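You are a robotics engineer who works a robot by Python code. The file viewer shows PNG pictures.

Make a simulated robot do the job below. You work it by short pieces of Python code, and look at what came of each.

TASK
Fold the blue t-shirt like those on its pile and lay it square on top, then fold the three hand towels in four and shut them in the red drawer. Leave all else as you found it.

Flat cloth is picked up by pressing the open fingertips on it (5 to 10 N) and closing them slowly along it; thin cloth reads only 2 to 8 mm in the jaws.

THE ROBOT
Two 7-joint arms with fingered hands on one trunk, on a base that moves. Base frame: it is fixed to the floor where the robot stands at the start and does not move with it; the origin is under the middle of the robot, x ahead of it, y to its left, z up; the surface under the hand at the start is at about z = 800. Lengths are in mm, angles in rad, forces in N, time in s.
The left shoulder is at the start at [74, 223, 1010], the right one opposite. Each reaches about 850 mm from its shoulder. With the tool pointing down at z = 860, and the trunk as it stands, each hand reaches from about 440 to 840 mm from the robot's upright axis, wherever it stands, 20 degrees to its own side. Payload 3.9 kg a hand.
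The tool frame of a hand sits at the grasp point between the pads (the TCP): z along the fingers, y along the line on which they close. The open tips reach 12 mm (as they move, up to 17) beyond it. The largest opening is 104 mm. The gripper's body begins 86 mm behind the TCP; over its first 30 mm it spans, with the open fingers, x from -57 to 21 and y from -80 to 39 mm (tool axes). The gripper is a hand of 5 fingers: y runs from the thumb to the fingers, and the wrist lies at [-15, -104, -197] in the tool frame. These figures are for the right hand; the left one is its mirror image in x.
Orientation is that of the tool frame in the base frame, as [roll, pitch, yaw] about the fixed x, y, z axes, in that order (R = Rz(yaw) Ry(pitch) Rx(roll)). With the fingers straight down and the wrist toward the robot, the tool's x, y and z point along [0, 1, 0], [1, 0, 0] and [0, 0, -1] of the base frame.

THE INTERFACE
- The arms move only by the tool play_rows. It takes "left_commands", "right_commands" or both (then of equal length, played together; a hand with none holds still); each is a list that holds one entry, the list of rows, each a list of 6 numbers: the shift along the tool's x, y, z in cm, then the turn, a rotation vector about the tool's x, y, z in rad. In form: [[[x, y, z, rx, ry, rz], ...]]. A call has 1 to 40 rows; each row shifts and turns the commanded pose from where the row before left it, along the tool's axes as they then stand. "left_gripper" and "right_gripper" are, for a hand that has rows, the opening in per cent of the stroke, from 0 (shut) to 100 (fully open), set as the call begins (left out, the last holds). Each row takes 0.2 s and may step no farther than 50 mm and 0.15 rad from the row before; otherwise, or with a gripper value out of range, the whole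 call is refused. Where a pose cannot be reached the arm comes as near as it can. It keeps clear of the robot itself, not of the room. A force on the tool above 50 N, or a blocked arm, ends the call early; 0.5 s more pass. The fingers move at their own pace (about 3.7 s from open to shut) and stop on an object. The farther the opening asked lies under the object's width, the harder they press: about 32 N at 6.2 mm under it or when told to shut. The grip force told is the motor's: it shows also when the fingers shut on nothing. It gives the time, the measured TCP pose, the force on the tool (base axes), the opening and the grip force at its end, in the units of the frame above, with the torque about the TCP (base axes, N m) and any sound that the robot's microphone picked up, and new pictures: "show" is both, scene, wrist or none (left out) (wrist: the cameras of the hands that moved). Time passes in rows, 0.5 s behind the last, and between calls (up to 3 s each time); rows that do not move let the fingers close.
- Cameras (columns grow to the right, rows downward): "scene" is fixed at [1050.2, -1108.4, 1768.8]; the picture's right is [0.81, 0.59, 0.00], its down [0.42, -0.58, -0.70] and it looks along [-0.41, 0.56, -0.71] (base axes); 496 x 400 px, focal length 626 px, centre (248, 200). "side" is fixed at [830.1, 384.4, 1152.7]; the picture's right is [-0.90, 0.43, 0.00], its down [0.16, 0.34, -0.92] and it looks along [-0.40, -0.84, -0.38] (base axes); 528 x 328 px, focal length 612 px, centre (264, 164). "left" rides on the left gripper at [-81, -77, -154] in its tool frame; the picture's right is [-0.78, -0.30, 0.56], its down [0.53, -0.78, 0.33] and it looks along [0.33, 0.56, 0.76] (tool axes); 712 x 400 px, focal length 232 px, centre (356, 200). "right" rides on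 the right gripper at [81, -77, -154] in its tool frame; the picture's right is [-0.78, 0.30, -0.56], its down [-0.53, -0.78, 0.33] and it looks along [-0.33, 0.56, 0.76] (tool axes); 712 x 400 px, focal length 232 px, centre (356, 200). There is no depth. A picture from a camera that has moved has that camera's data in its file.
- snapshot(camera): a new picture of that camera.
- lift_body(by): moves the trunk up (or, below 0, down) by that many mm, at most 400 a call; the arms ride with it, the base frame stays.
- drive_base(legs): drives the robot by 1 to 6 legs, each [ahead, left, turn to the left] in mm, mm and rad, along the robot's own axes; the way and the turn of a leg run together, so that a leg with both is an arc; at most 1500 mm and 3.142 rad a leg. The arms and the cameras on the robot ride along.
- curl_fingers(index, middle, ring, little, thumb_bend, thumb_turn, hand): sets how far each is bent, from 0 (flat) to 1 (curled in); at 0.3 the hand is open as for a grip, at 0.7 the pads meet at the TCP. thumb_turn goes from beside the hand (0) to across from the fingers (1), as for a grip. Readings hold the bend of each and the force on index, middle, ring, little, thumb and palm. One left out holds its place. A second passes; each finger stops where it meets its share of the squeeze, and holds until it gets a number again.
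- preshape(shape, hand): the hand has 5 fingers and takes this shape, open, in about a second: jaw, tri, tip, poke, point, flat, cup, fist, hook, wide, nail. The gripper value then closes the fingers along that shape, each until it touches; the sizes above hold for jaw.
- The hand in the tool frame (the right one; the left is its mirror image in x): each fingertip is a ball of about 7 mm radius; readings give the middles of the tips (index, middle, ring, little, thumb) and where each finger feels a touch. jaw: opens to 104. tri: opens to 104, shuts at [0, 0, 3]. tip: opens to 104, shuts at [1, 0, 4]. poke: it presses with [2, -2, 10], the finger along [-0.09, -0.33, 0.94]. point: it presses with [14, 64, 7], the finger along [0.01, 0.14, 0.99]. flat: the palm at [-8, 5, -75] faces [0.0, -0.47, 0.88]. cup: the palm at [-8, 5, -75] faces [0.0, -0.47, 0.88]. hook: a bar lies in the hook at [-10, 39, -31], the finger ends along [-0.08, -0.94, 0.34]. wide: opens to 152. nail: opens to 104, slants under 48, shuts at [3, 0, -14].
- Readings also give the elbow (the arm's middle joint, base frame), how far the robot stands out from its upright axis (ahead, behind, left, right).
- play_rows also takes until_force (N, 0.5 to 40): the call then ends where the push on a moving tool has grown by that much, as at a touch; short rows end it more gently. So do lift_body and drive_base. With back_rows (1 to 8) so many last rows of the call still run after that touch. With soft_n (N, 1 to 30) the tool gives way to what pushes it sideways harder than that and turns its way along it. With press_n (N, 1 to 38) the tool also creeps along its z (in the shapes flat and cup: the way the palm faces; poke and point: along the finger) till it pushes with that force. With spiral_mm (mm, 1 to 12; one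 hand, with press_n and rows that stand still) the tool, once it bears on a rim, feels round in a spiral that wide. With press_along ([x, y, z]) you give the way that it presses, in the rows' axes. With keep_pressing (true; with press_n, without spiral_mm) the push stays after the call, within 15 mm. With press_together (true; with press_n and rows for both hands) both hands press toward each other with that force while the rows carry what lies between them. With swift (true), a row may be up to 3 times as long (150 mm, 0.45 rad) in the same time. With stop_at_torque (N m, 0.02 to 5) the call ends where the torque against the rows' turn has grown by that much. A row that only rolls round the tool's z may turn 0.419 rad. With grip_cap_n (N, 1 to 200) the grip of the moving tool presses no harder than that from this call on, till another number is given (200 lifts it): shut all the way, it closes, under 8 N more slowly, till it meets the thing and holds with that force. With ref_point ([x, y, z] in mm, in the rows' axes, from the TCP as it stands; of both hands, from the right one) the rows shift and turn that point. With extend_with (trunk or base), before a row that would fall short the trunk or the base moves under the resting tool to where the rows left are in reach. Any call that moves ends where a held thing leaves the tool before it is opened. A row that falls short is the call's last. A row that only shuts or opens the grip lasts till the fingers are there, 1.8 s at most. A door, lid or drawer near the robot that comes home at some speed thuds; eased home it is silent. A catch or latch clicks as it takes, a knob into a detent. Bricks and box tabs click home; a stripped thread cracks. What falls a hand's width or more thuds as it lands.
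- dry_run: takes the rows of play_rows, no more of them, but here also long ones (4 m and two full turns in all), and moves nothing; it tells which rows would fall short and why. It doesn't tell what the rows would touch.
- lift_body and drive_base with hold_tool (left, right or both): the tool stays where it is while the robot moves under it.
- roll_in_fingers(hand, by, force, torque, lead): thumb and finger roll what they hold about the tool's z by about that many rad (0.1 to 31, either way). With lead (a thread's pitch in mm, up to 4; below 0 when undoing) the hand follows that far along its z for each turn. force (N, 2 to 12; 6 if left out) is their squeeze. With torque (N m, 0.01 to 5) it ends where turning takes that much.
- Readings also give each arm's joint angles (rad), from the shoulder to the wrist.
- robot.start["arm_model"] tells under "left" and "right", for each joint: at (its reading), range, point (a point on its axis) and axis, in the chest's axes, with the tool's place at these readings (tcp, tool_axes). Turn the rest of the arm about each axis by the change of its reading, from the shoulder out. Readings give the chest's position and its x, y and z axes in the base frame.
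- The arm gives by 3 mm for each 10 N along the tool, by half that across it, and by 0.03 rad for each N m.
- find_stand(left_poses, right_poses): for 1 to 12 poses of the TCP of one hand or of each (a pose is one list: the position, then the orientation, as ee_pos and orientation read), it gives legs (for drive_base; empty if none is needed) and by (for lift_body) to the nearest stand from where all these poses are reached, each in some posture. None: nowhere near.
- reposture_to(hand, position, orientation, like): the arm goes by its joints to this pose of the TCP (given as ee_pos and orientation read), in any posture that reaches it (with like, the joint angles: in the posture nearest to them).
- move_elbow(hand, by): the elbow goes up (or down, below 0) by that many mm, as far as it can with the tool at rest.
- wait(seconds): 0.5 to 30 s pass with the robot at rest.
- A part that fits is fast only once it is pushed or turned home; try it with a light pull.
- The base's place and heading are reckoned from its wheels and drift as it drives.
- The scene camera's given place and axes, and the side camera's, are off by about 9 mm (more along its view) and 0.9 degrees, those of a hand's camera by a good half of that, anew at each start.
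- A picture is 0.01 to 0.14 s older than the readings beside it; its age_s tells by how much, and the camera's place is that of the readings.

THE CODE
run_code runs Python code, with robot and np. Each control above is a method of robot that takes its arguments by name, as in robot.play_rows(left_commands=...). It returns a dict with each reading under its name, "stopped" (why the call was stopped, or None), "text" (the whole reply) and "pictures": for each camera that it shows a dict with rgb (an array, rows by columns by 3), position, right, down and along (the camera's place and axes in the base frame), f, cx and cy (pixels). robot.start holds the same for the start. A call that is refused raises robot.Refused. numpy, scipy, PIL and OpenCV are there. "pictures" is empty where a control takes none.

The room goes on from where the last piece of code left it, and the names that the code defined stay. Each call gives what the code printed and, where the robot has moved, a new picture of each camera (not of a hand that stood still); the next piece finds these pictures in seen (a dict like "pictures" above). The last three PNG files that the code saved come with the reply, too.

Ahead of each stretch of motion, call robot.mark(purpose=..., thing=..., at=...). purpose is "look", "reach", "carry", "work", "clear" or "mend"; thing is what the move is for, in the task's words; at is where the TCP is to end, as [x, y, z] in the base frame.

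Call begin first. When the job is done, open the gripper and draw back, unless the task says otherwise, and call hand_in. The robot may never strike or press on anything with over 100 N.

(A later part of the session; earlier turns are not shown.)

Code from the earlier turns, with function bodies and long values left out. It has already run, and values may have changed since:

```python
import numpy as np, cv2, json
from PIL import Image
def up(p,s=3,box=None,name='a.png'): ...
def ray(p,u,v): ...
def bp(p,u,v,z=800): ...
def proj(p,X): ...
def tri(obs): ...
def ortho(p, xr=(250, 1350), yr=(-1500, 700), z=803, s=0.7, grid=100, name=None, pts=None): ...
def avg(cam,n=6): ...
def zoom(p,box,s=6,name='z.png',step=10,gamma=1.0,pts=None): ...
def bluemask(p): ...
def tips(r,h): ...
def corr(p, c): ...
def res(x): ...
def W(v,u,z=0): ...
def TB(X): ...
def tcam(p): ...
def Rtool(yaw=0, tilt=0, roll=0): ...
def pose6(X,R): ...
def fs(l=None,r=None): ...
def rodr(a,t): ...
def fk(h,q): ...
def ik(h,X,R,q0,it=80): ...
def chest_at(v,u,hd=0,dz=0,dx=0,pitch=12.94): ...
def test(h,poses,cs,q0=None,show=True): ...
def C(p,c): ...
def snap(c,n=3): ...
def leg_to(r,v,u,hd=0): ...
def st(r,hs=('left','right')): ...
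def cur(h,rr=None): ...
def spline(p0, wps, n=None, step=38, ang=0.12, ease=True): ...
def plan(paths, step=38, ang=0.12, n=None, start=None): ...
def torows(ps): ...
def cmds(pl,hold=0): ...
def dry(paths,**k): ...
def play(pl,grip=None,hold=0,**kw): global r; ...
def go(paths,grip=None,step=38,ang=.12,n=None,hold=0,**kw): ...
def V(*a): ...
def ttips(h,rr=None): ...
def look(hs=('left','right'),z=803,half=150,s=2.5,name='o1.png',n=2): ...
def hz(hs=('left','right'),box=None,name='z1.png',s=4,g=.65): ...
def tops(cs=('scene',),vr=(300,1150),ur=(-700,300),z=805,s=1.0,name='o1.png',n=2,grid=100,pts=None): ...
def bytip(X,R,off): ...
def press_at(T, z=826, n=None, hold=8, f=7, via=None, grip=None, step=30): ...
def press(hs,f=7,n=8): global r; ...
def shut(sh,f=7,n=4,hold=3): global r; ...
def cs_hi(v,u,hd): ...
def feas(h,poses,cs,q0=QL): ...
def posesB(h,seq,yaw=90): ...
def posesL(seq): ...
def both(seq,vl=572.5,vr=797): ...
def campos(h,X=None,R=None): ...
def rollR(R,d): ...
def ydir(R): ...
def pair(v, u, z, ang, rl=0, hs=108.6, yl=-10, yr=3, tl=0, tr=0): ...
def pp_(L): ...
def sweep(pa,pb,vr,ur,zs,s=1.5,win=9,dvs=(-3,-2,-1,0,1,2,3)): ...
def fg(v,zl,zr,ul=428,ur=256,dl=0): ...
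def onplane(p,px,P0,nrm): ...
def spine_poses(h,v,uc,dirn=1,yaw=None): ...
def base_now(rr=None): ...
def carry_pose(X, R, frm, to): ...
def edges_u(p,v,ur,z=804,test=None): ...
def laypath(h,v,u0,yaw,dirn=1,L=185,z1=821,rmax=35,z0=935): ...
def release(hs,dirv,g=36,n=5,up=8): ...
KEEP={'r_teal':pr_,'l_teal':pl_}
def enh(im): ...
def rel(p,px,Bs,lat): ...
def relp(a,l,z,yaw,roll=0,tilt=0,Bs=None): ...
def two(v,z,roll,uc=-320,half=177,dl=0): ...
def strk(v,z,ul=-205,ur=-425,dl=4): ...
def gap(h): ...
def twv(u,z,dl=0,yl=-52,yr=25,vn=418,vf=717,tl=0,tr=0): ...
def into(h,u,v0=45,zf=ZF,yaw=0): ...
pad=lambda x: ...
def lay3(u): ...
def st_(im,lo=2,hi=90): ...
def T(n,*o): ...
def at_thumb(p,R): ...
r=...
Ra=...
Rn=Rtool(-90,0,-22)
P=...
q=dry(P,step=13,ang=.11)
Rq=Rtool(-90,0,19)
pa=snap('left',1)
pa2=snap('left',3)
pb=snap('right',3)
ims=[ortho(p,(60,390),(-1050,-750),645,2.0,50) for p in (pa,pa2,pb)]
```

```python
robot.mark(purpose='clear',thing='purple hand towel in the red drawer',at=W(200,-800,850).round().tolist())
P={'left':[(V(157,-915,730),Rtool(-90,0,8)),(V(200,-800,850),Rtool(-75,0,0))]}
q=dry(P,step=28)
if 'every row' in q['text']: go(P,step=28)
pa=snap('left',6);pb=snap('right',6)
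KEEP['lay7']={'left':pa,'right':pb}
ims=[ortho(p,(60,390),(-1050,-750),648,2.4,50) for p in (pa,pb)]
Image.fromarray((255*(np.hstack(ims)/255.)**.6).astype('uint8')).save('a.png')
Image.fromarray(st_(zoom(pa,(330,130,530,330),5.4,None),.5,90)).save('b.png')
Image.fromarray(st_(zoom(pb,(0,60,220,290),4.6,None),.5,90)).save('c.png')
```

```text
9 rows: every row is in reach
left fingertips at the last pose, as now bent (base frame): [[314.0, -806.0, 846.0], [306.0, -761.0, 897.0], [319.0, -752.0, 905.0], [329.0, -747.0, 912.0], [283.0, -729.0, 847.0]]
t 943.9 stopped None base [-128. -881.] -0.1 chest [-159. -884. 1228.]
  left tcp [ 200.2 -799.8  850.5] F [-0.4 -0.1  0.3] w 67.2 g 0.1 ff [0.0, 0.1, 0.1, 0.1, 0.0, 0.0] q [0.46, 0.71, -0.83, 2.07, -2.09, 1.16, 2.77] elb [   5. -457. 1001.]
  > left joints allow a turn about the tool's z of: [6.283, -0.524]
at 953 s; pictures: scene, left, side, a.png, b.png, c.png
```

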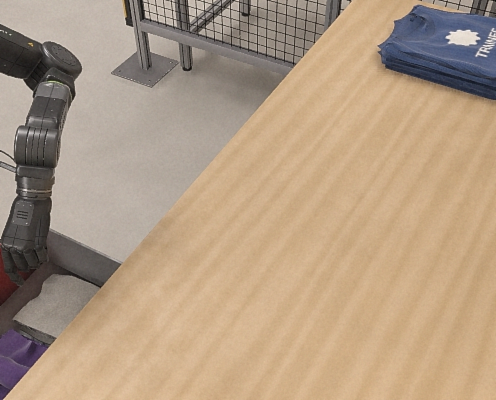

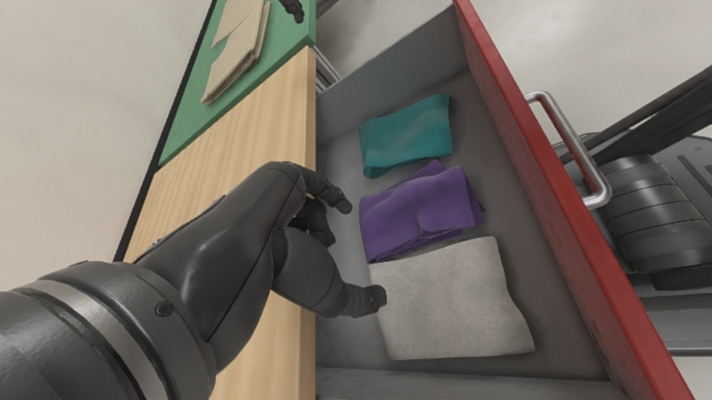

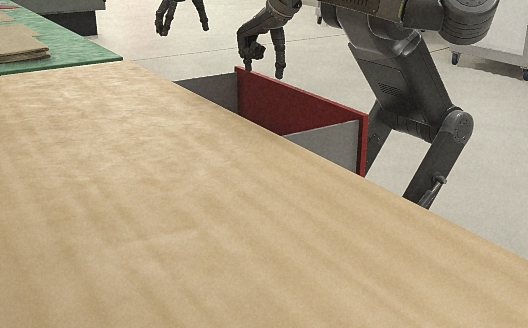

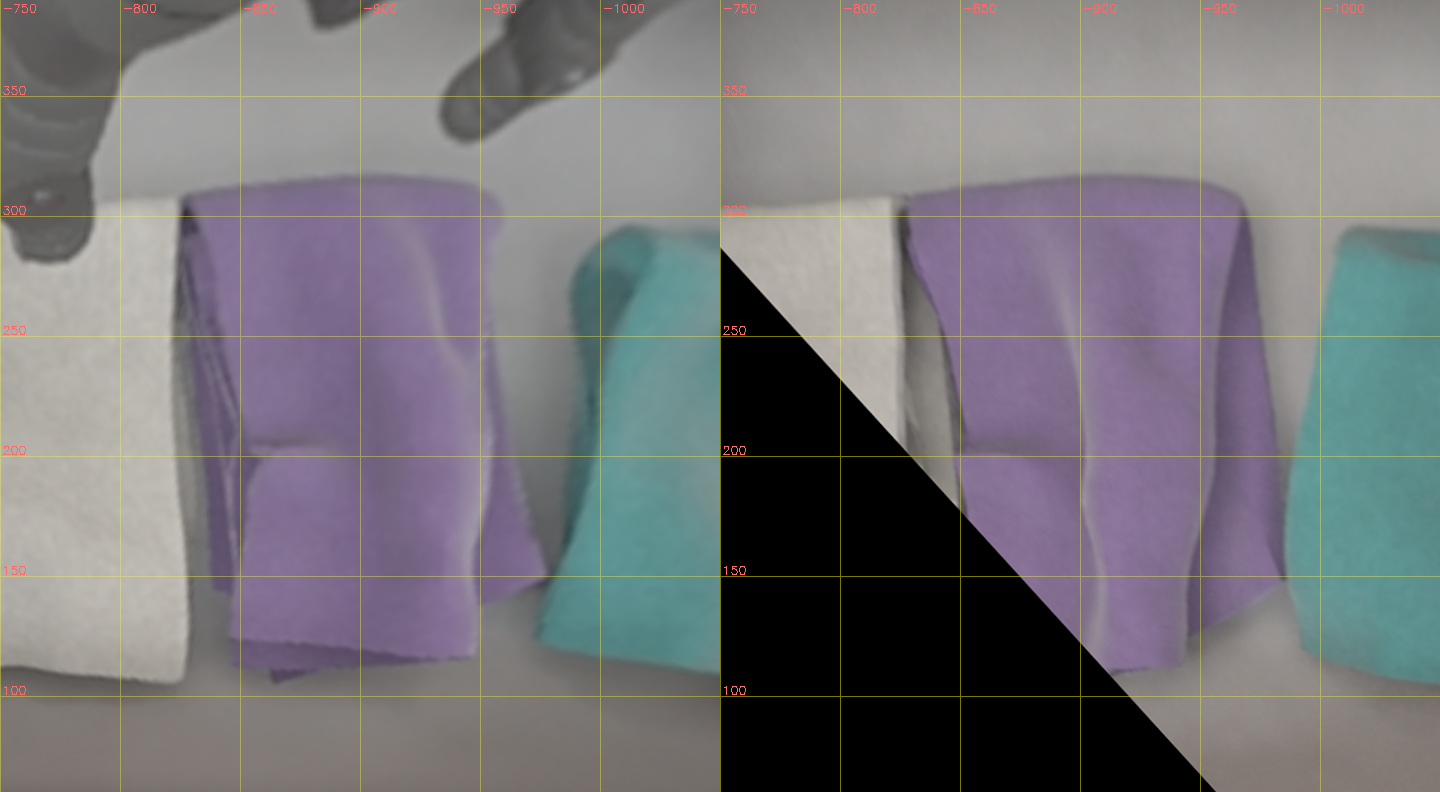

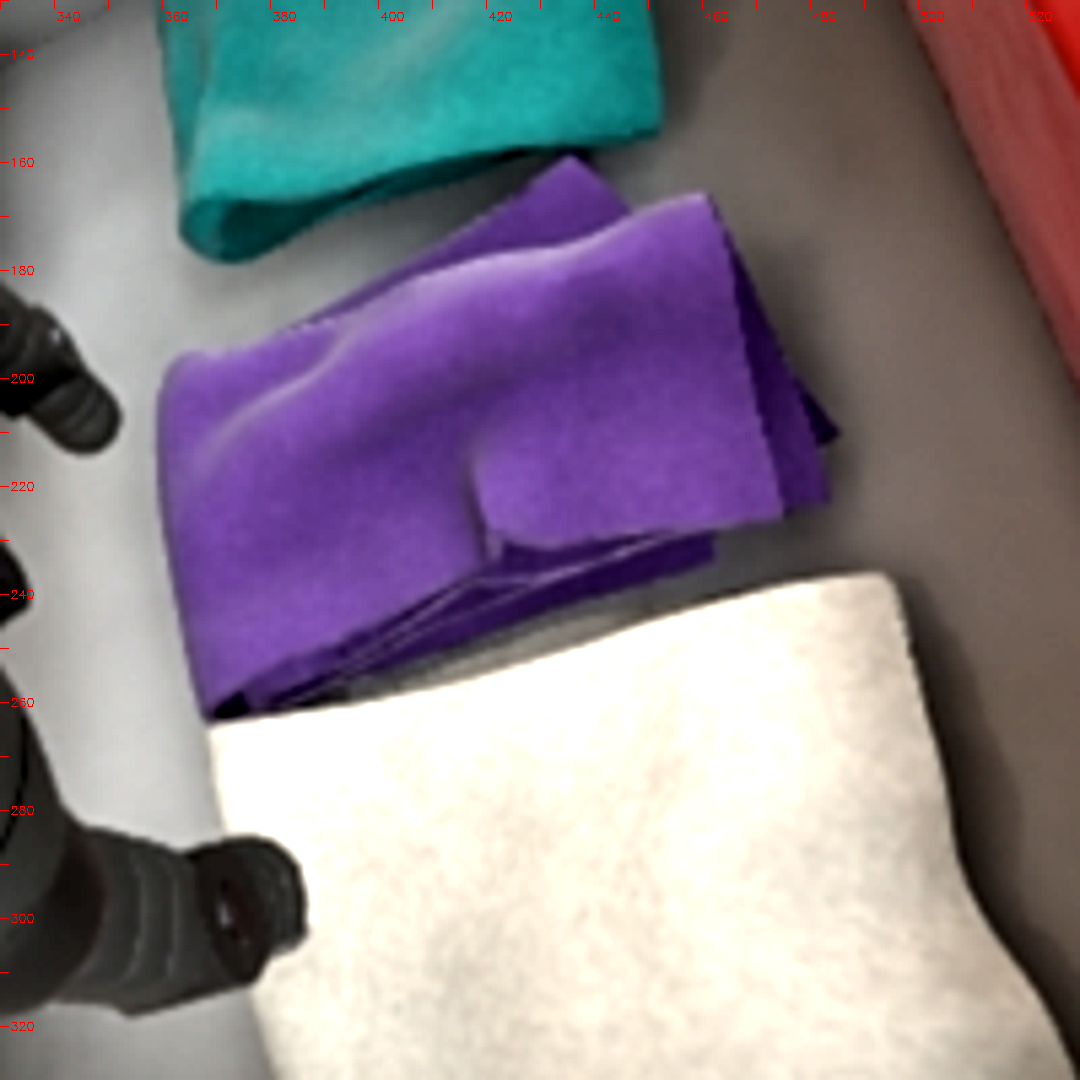

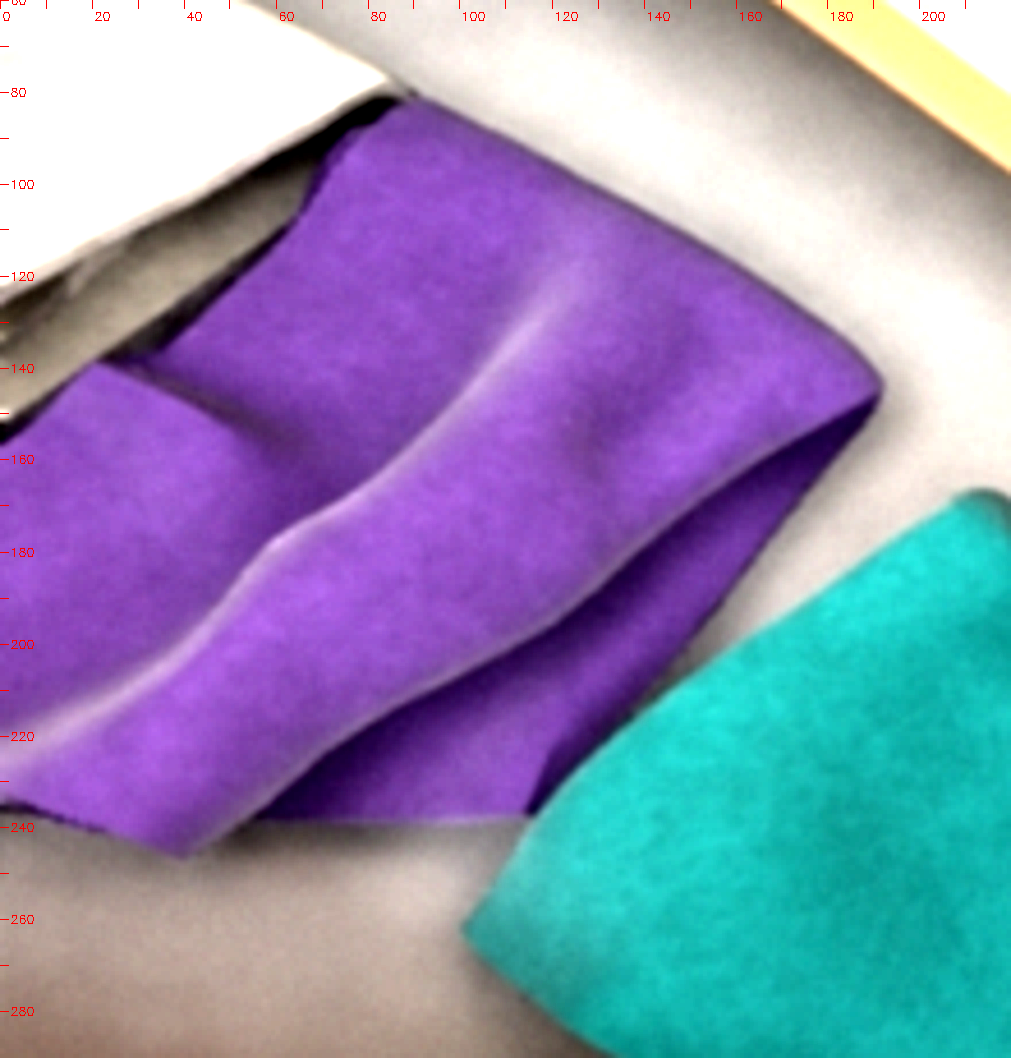

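```python
robot.mark(purpose='reach',thing='red drawer',at=W(-42,-1060,668).round().tolist())
r=robot.drive_base(legs=[leg_to(r,-305,-881,0)]);st(r)
Rk=Rtool(0,0,-40)
P={'right':[(V(-50,-1125,795),Rtool(0,0,-22)),(V(-52,-1070,700),Rtool(0,0,-37)),(V(-42,-1060,668),Rk)]}
q=dry({'right':P['right']+[(V(100,-1060,668),Rk),(V(288,-1060,668),Rk)]},step=30)
if 'every row' in q['text']:
    go(P,step=26);print(ttips('right').round())
ps={c:snap(c,2) for c in ('left','right')}
Image.fromarray((255*(np.vstack([ps['left']['rgb'],ps['right']['rgb']])/255.)**.7).astype('uint8')).resize((1068,1200),Image.BICUBIC).save('b.png')
```

```text
t 955.8 stopped None base [-311. -884.] -0.0 chest [-340. -884. 1228.]
  left tcp [  18.4 -798.8  850.8] F [-0.1 -0.4  0.4] w 67.2 g 0.2 ff [0.1, 0.0, 0.0, 0.0, 0.0, 0.0] q [0.46, 0.71, -0.83, 2.07, -2.1, 1.16, 2.77] elb [-177. -456. 1001.]
  right tcp [   11.  -1174.2   880.4] F [-0.4  1.2  0.2] w 95.7 g 0.1 ff [0.0, 0.0, 0.0, 0.0, 0.0, 0.0] q [0.74, 1.43, -1.35, 2.4, 0.37, -1.0, 1.32] elb [ -250. -1427.  1182.]
23 rows: every row is in reach
right fingertips at the last pose, as now bent (base frame): [[464.0, -1004.0, 703.0], [468.0, -1021.0, 702.0], [468.0, -1038.0, 705.0], [455.0, -1055.0, 717.0], [375.0, -1022.0, 628.0]]
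t 959.9 stopped None base [-311. -884.] -0.0 chest [-340. -883. 1228.]
  right tcp [  -41.4 -1059.5   667.8] F [-0.2  1.5  0. ] w 95.7 g 0.0 ff [0.0, 0.0, 0.0, 0.0, 0.1, 0.1] q [0.16, 0.67, -1.63, 1.55, -1.28, -1.39, 2.25] elb [ -259. -1294.   962.]
  > right joints allow a turn about the tool's z of: [2.443, -5.411]
[[    6. -1053.   704.]
 [    6. -1071.   703.]
 [    5. -1087.   707.]
 [  -11. -1102.   718.]
 [  -85. -1060.   629.]]
at 963 s; pictures: scene, right, left, side, b.png
```

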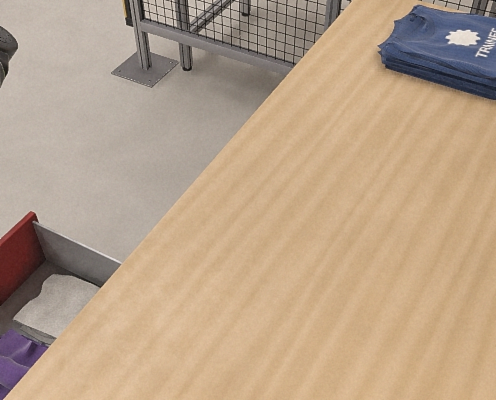

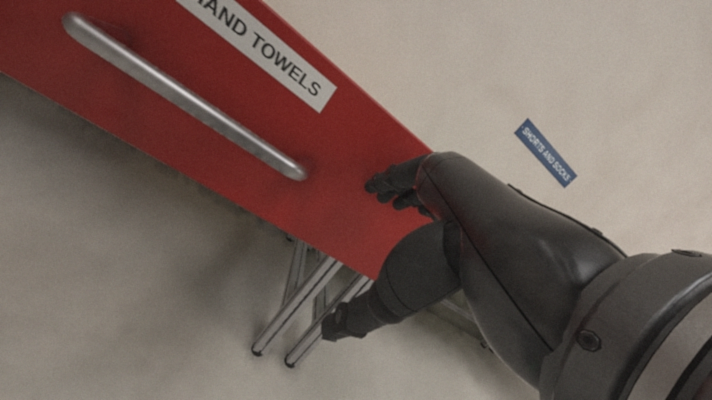

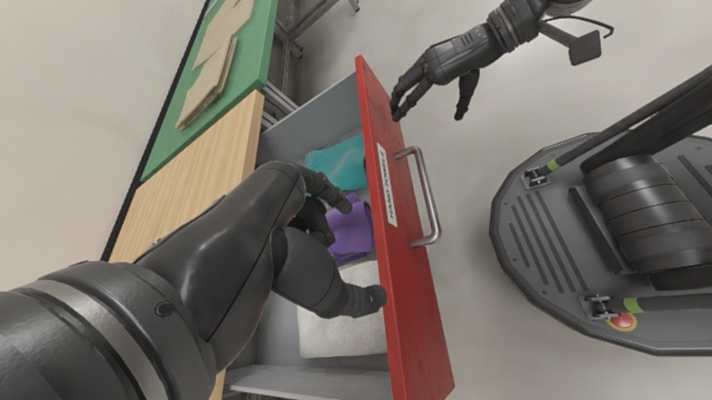

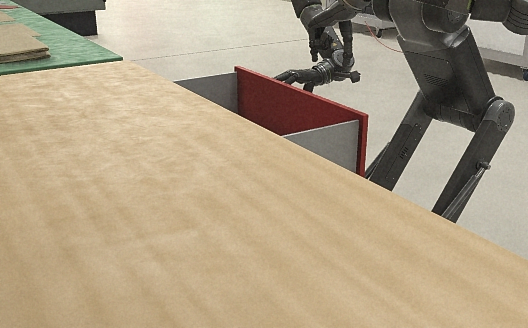

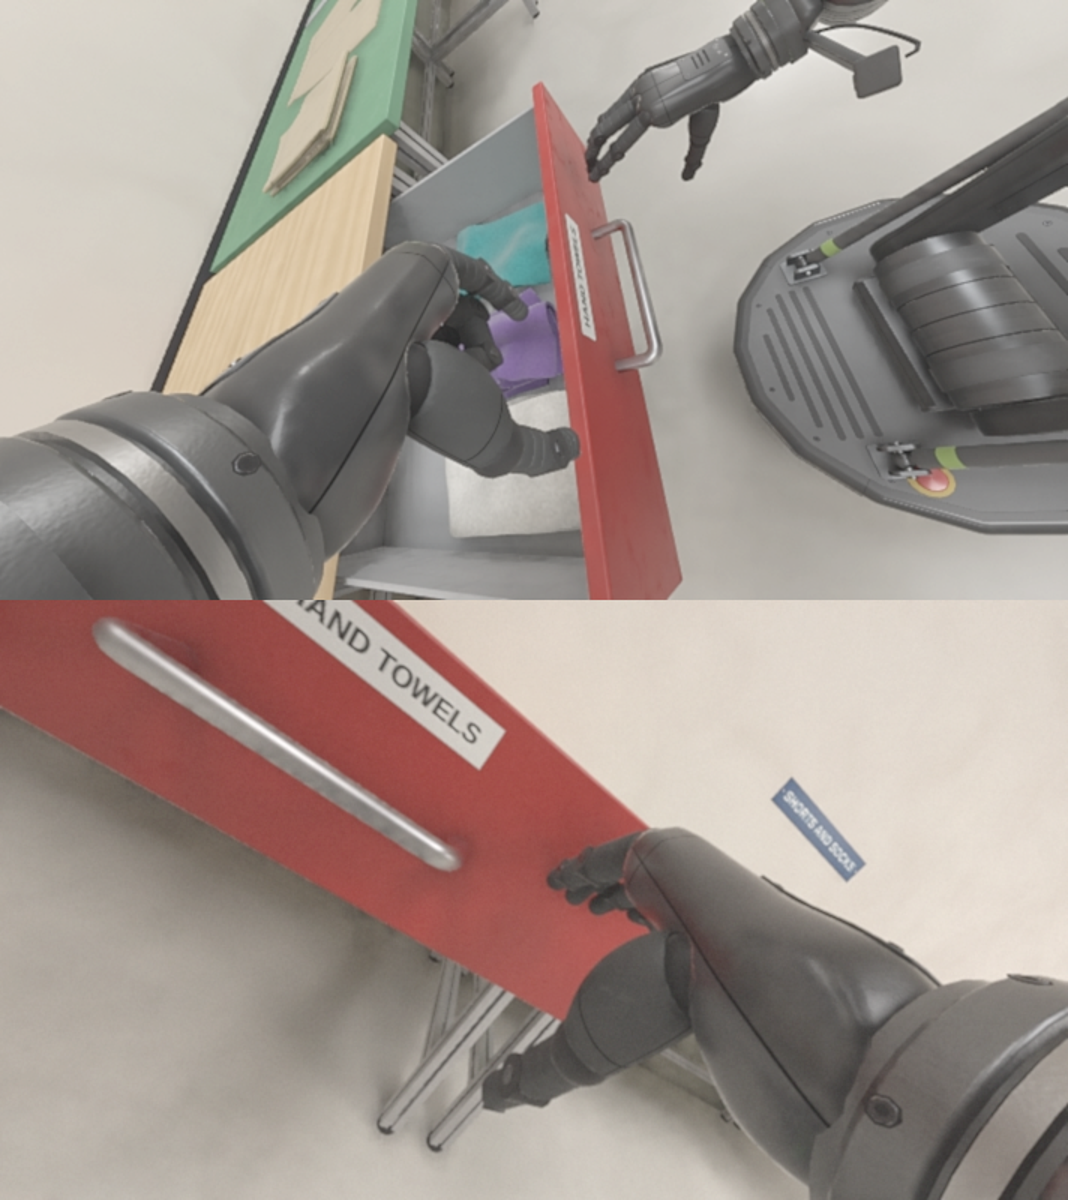

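```python
robot.mark(purpose='work',thing='red drawer',at=W(275,-1060,668).round().tolist())
go({'right':[(V(240,-1060,668),Rk)]},step=17)
if r['stopped'] is None:
    go({'right':[(V(288,-1060,668),Rk)]},n=12,until_force=10)
print(ttips('right').round())
ps={c:snap(c,2) for c in ('left','right')}
Image.fromarray((255*(np.vstack([ps['left']['rgb'],ps['right']['rgb']])/255.)**.7).astype('uint8')).resize((1068,1200),Image.BICUBIC).save('b.png')
```

```text
t 968.4 stopped None base [-311. -884.] -0.0 chest [-338. -882. 1228.]
  right tcp [  239.5 -1060.2   668.2] F [-4.2  1.4 -0.6] w 96.8 g 0.0 ff [0.0, 3.1, 0.0, 0.0, 0.0, 0.0] q [0.59, 0.4, -1.5, 0.94, -1.09, -0.86, 2.39] elb [ -127. -1215.   970.]
  > right joints allow a turn about the tool's z of: [2.967, -2.094]
t 971.4 stopped stopped in row 10 (right hand): the force on the tool changed by as much as was asked; the commanded pose now lies on the row's line, as far along as the tool got base [-311. -884.] -0.0 chest [-339. -882. 1228.]
  right tcp [  270.5 -1058.8   669.3] F [-5.3  1.5  0.8] w 96.1 g 0.0 ff [0.0, 4.7, 0.7, 0.1, 0.0, 0.1] q [0.63, 0.32, -1.5, 0.77, -1.14, -0.8, 2.48] elb [ -112. -1188.   971.]
  > right joints allow a turn about the tool's z of: [2.443, -1.745]
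  > heard: click
  > stopped in row 10 (right hand): the force on the tool changed by as much as was asked; the commanded pose now lies on the row's line, as far along as the tool got
[[  315. -1053.   702.]
 [  317. -1069.   704.]
 [  316. -1086.   708.]
 [  300. -1101.   720.]
 [  227. -1059.   630.]]
at 975 s; pictures: scene, right, side, b.png
```

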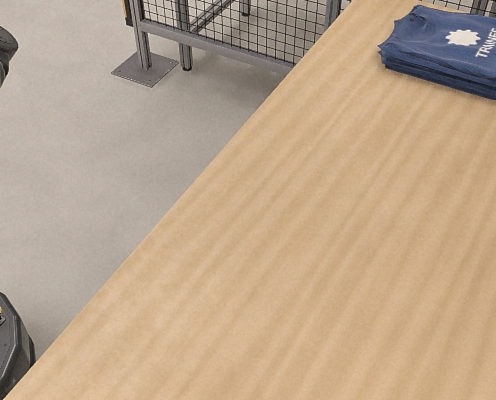

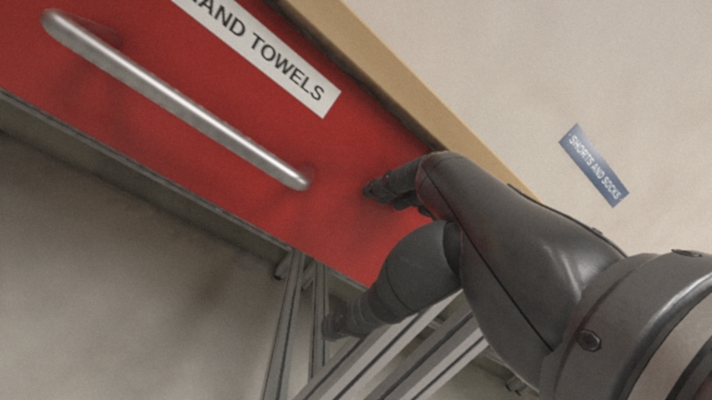

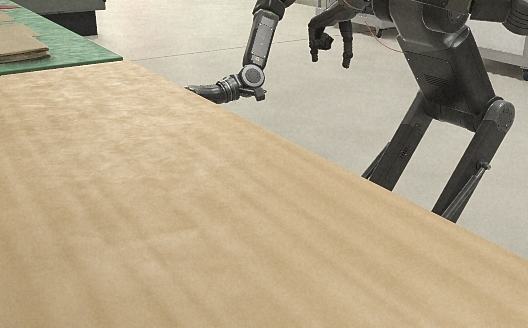

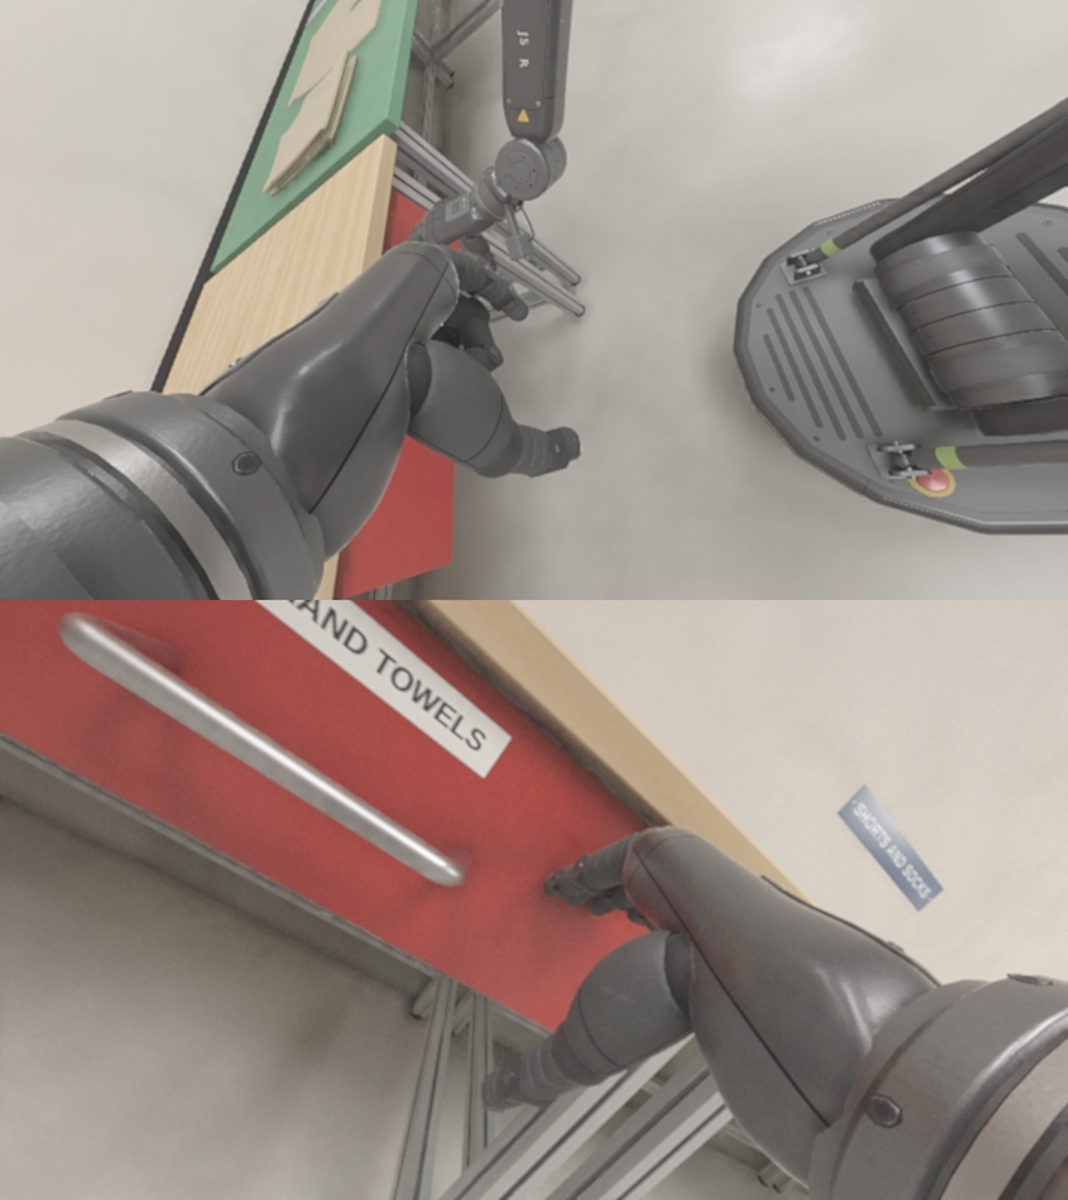

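```python
pa=snap('left',4);pb=snap('right',4)
Image.fromarray(st_(zoom(pa,(190,60,350,400),3.2,None),.5,99)).save('a.png')
im=ortho(pa,(230,400),(-1300,-550),800,1.8,25);Image.fromarray(im).save('b.png')
for px in [(338/1.5,590/1.5),(389/1.5,195/1.5),(393/1.5,137/1.5),(452/1.5,563/1.5)]:
    print(px,[bp(pa,*px,z).round().tolist() for z in (775,765,600)])
print([k for k in KEEP])
```

```text
(225.33333333333334, 393.3333333333333) [[303.0, -662.0, 775.0], [320.0, -659.0, 765.0], [590.0, -603.0, 600.0]]
(259.3333333333333, 130.0) [[310.0, -1152.0, 775.0], [327.0, -1170.0, 765.0], [603.0, -1458.0, 600.0]]
(262.0, 91.33333333333333) [[323.0, -1296.0, 775.0], [340.0, -1320.0, 765.0], [625.0, -1710.0, 600.0]]
(301.3333333333333, 375.3333333333333) [[157.0, -687.0, 775.0], [167.0, -685.0, 765.0], [335.0, -647.0, 600.0]]
['r_teal', 'l_teal', 'r_teal2', 'l_p1', 'r_p1', 'l_p2', 'r_p2', 'l_p3', 'r_p3', 'r_d0', 'l_d0', 'r_d1', 'l_d1', 'r_d2', 'l_d2', 'lay1', 'lay2', 'lay3', 'lay4', 'lay5', 'lay6', 'lay7']
at 981 s; pictures: a.png, b.png
```

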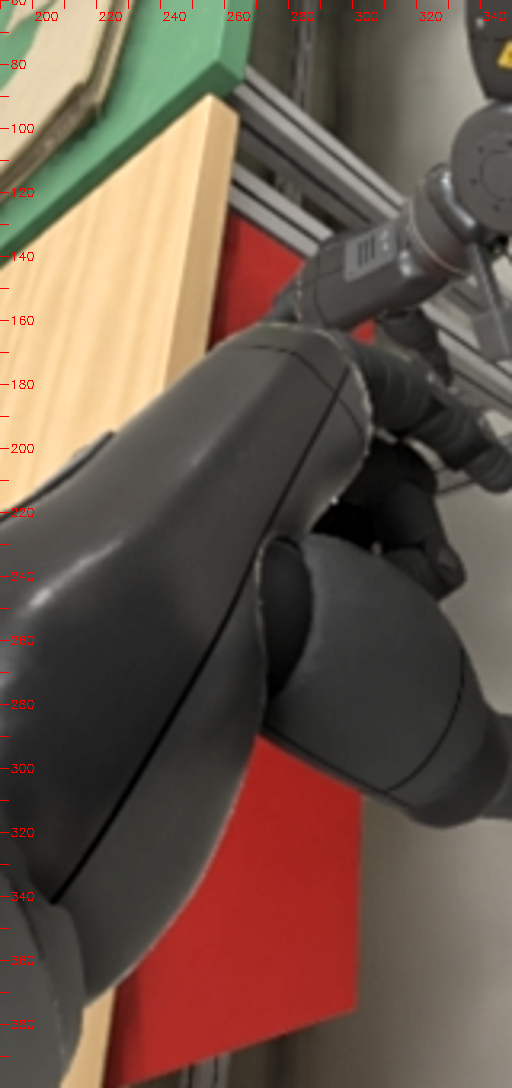

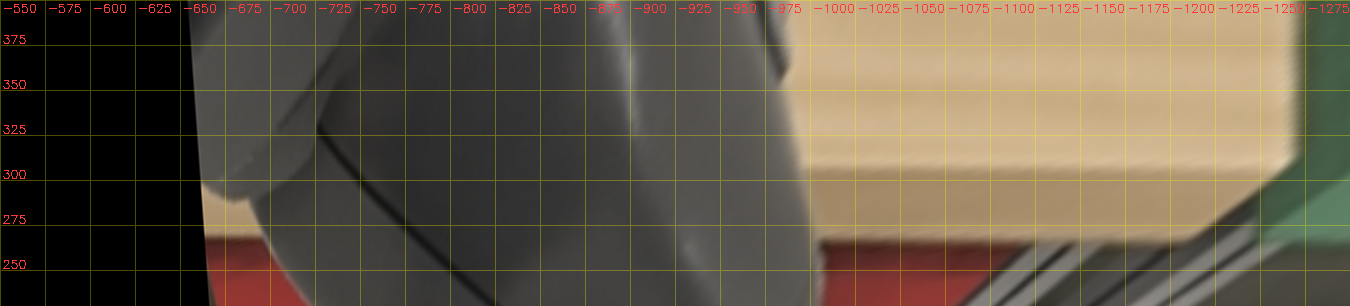

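```python
robot.mark(purpose='clear',thing='red drawer',at=W(90,-1075,740).round().tolist())
XL,RL=cur('left')
P={'right':[(V(200,-1060,672),Rk),(V(90,-1075,740),Rtool(0,0,-30))],'left':[(XL,RL),(XL,RL)]}
go(P,grip=100,step=28)
o={c:snap(c,3) for c in ('scene','side','left','right')}
Image.fromarray((255*(o['right']['rgb']/255.)**.7).astype('uint8')).resize((1246,700),Image.BICUBIC).save('a.png')
zoom(o['scene'],(360,0,496,120),8,'b.png',gamma=.7)
```

```text
t 984.4 stopped None base [-311. -884.] -0.0 chest [-339. -883. 1228.]
  right tcp [   93.2 -1076.5   741.6] F [-0.3  1.5  0.4] w 96.8 g 0.1 ff [0.1, 0.1, 0.1, 0.1, 0.0, 0.0] q [0.45, 0.83, -1.48, 1.82, -0.75, -1.09, 1.91] elb [ -195. -1333.  1015.]
  left tcp [  19.5 -798.4  850.5] F [-0.6 -0.3  0.2] w 102.6 g 0.1 ff [0.0, 0.0, 0.0, 0.0, 0.0, 0.0] q [0.46, 0.71, -0.83, 2.07, -2.1, 1.16, 2.77] elb [-177. -456. 1001.]
  > left joints allow a turn about the tool's z of: [6.283, -0.524]
  > right joints allow a turn about the tool's z of: [2.967, -5.411]
at 993 s; pictures: scene, right, left, side, a.png, b.png
```

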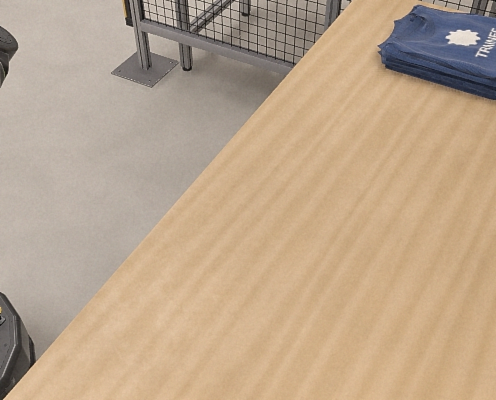

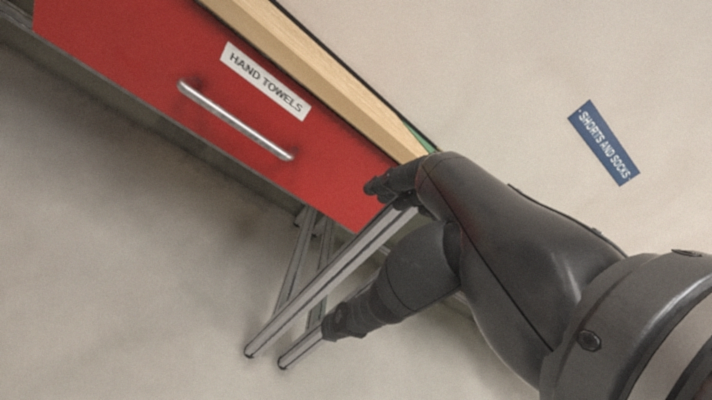

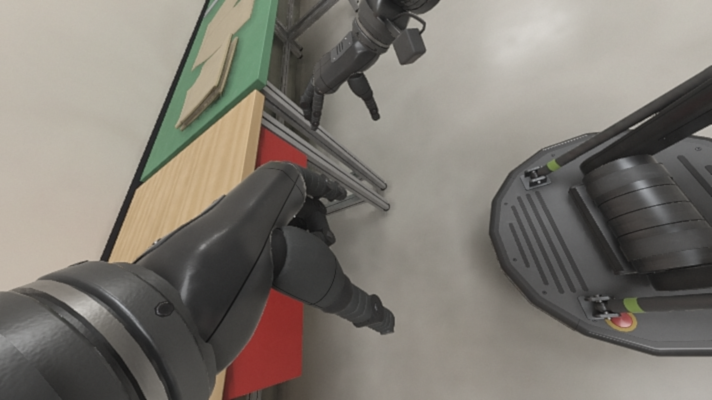

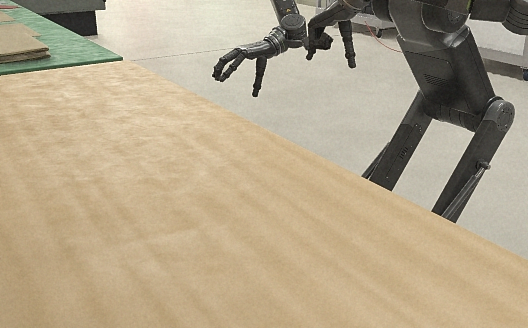

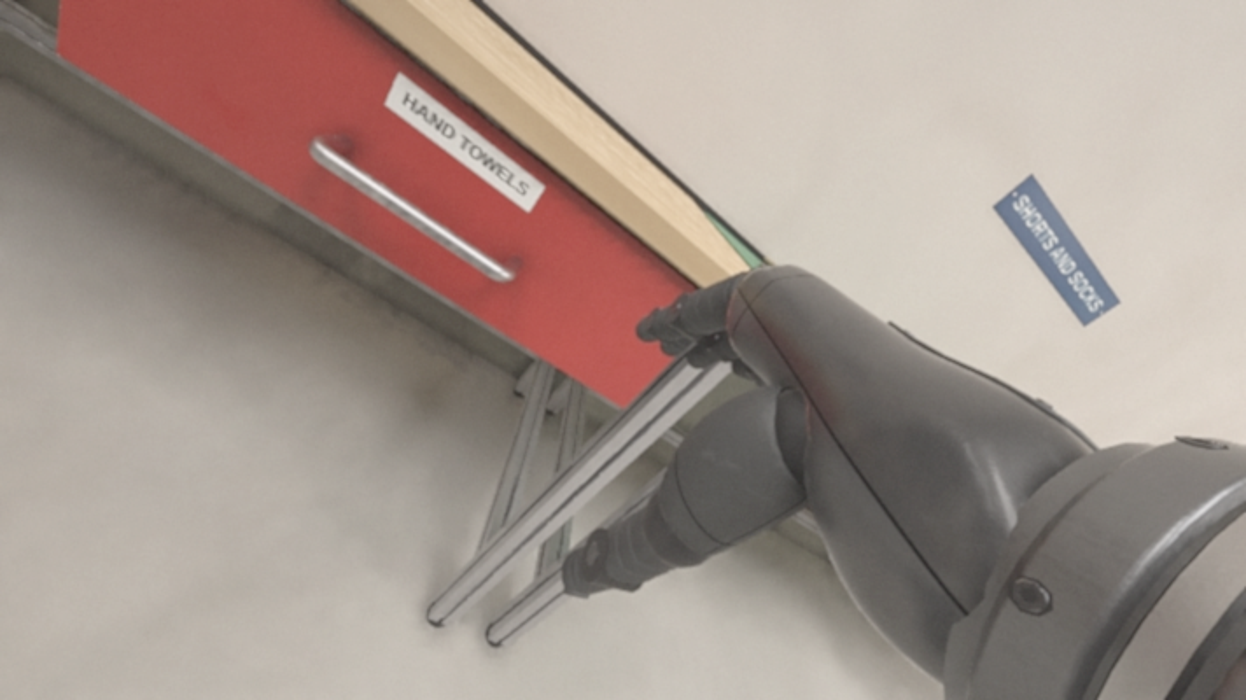

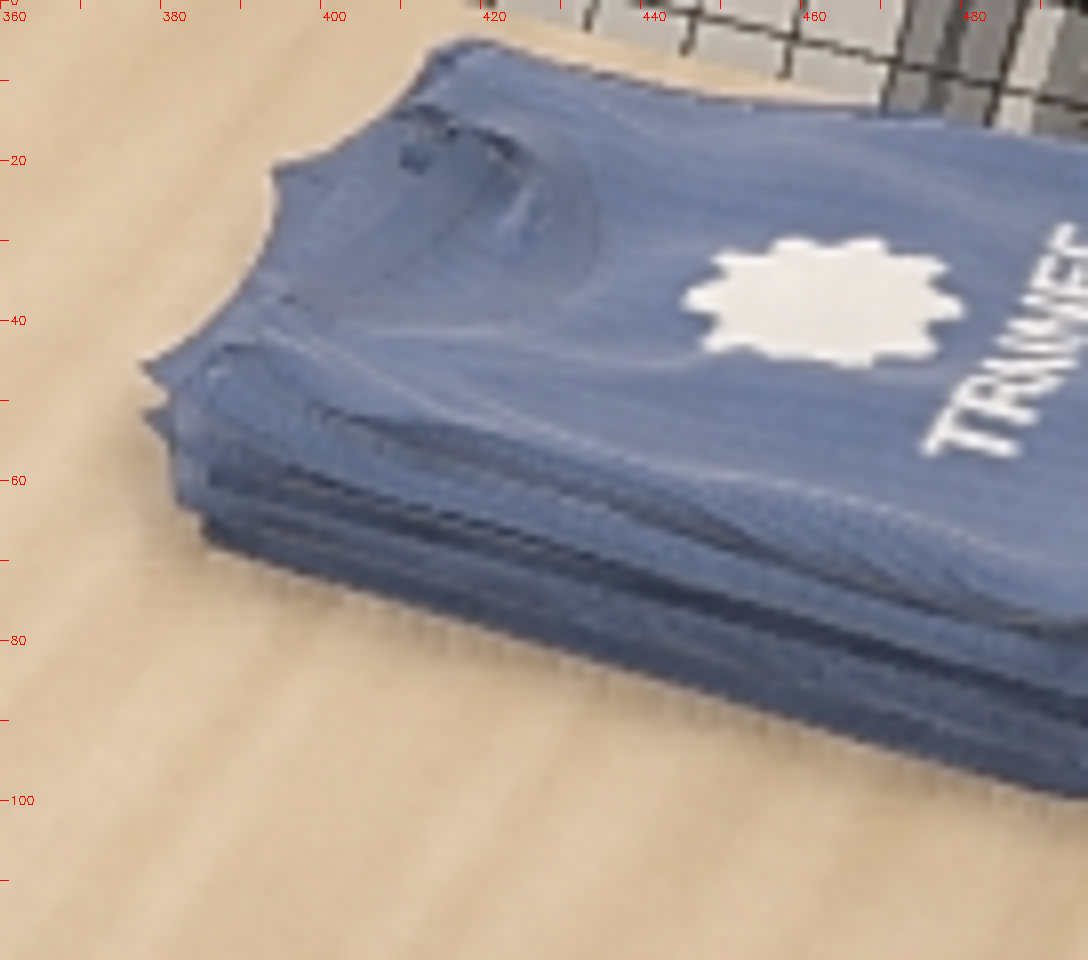

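Request:
hand_in()

```text
Handed in.
```

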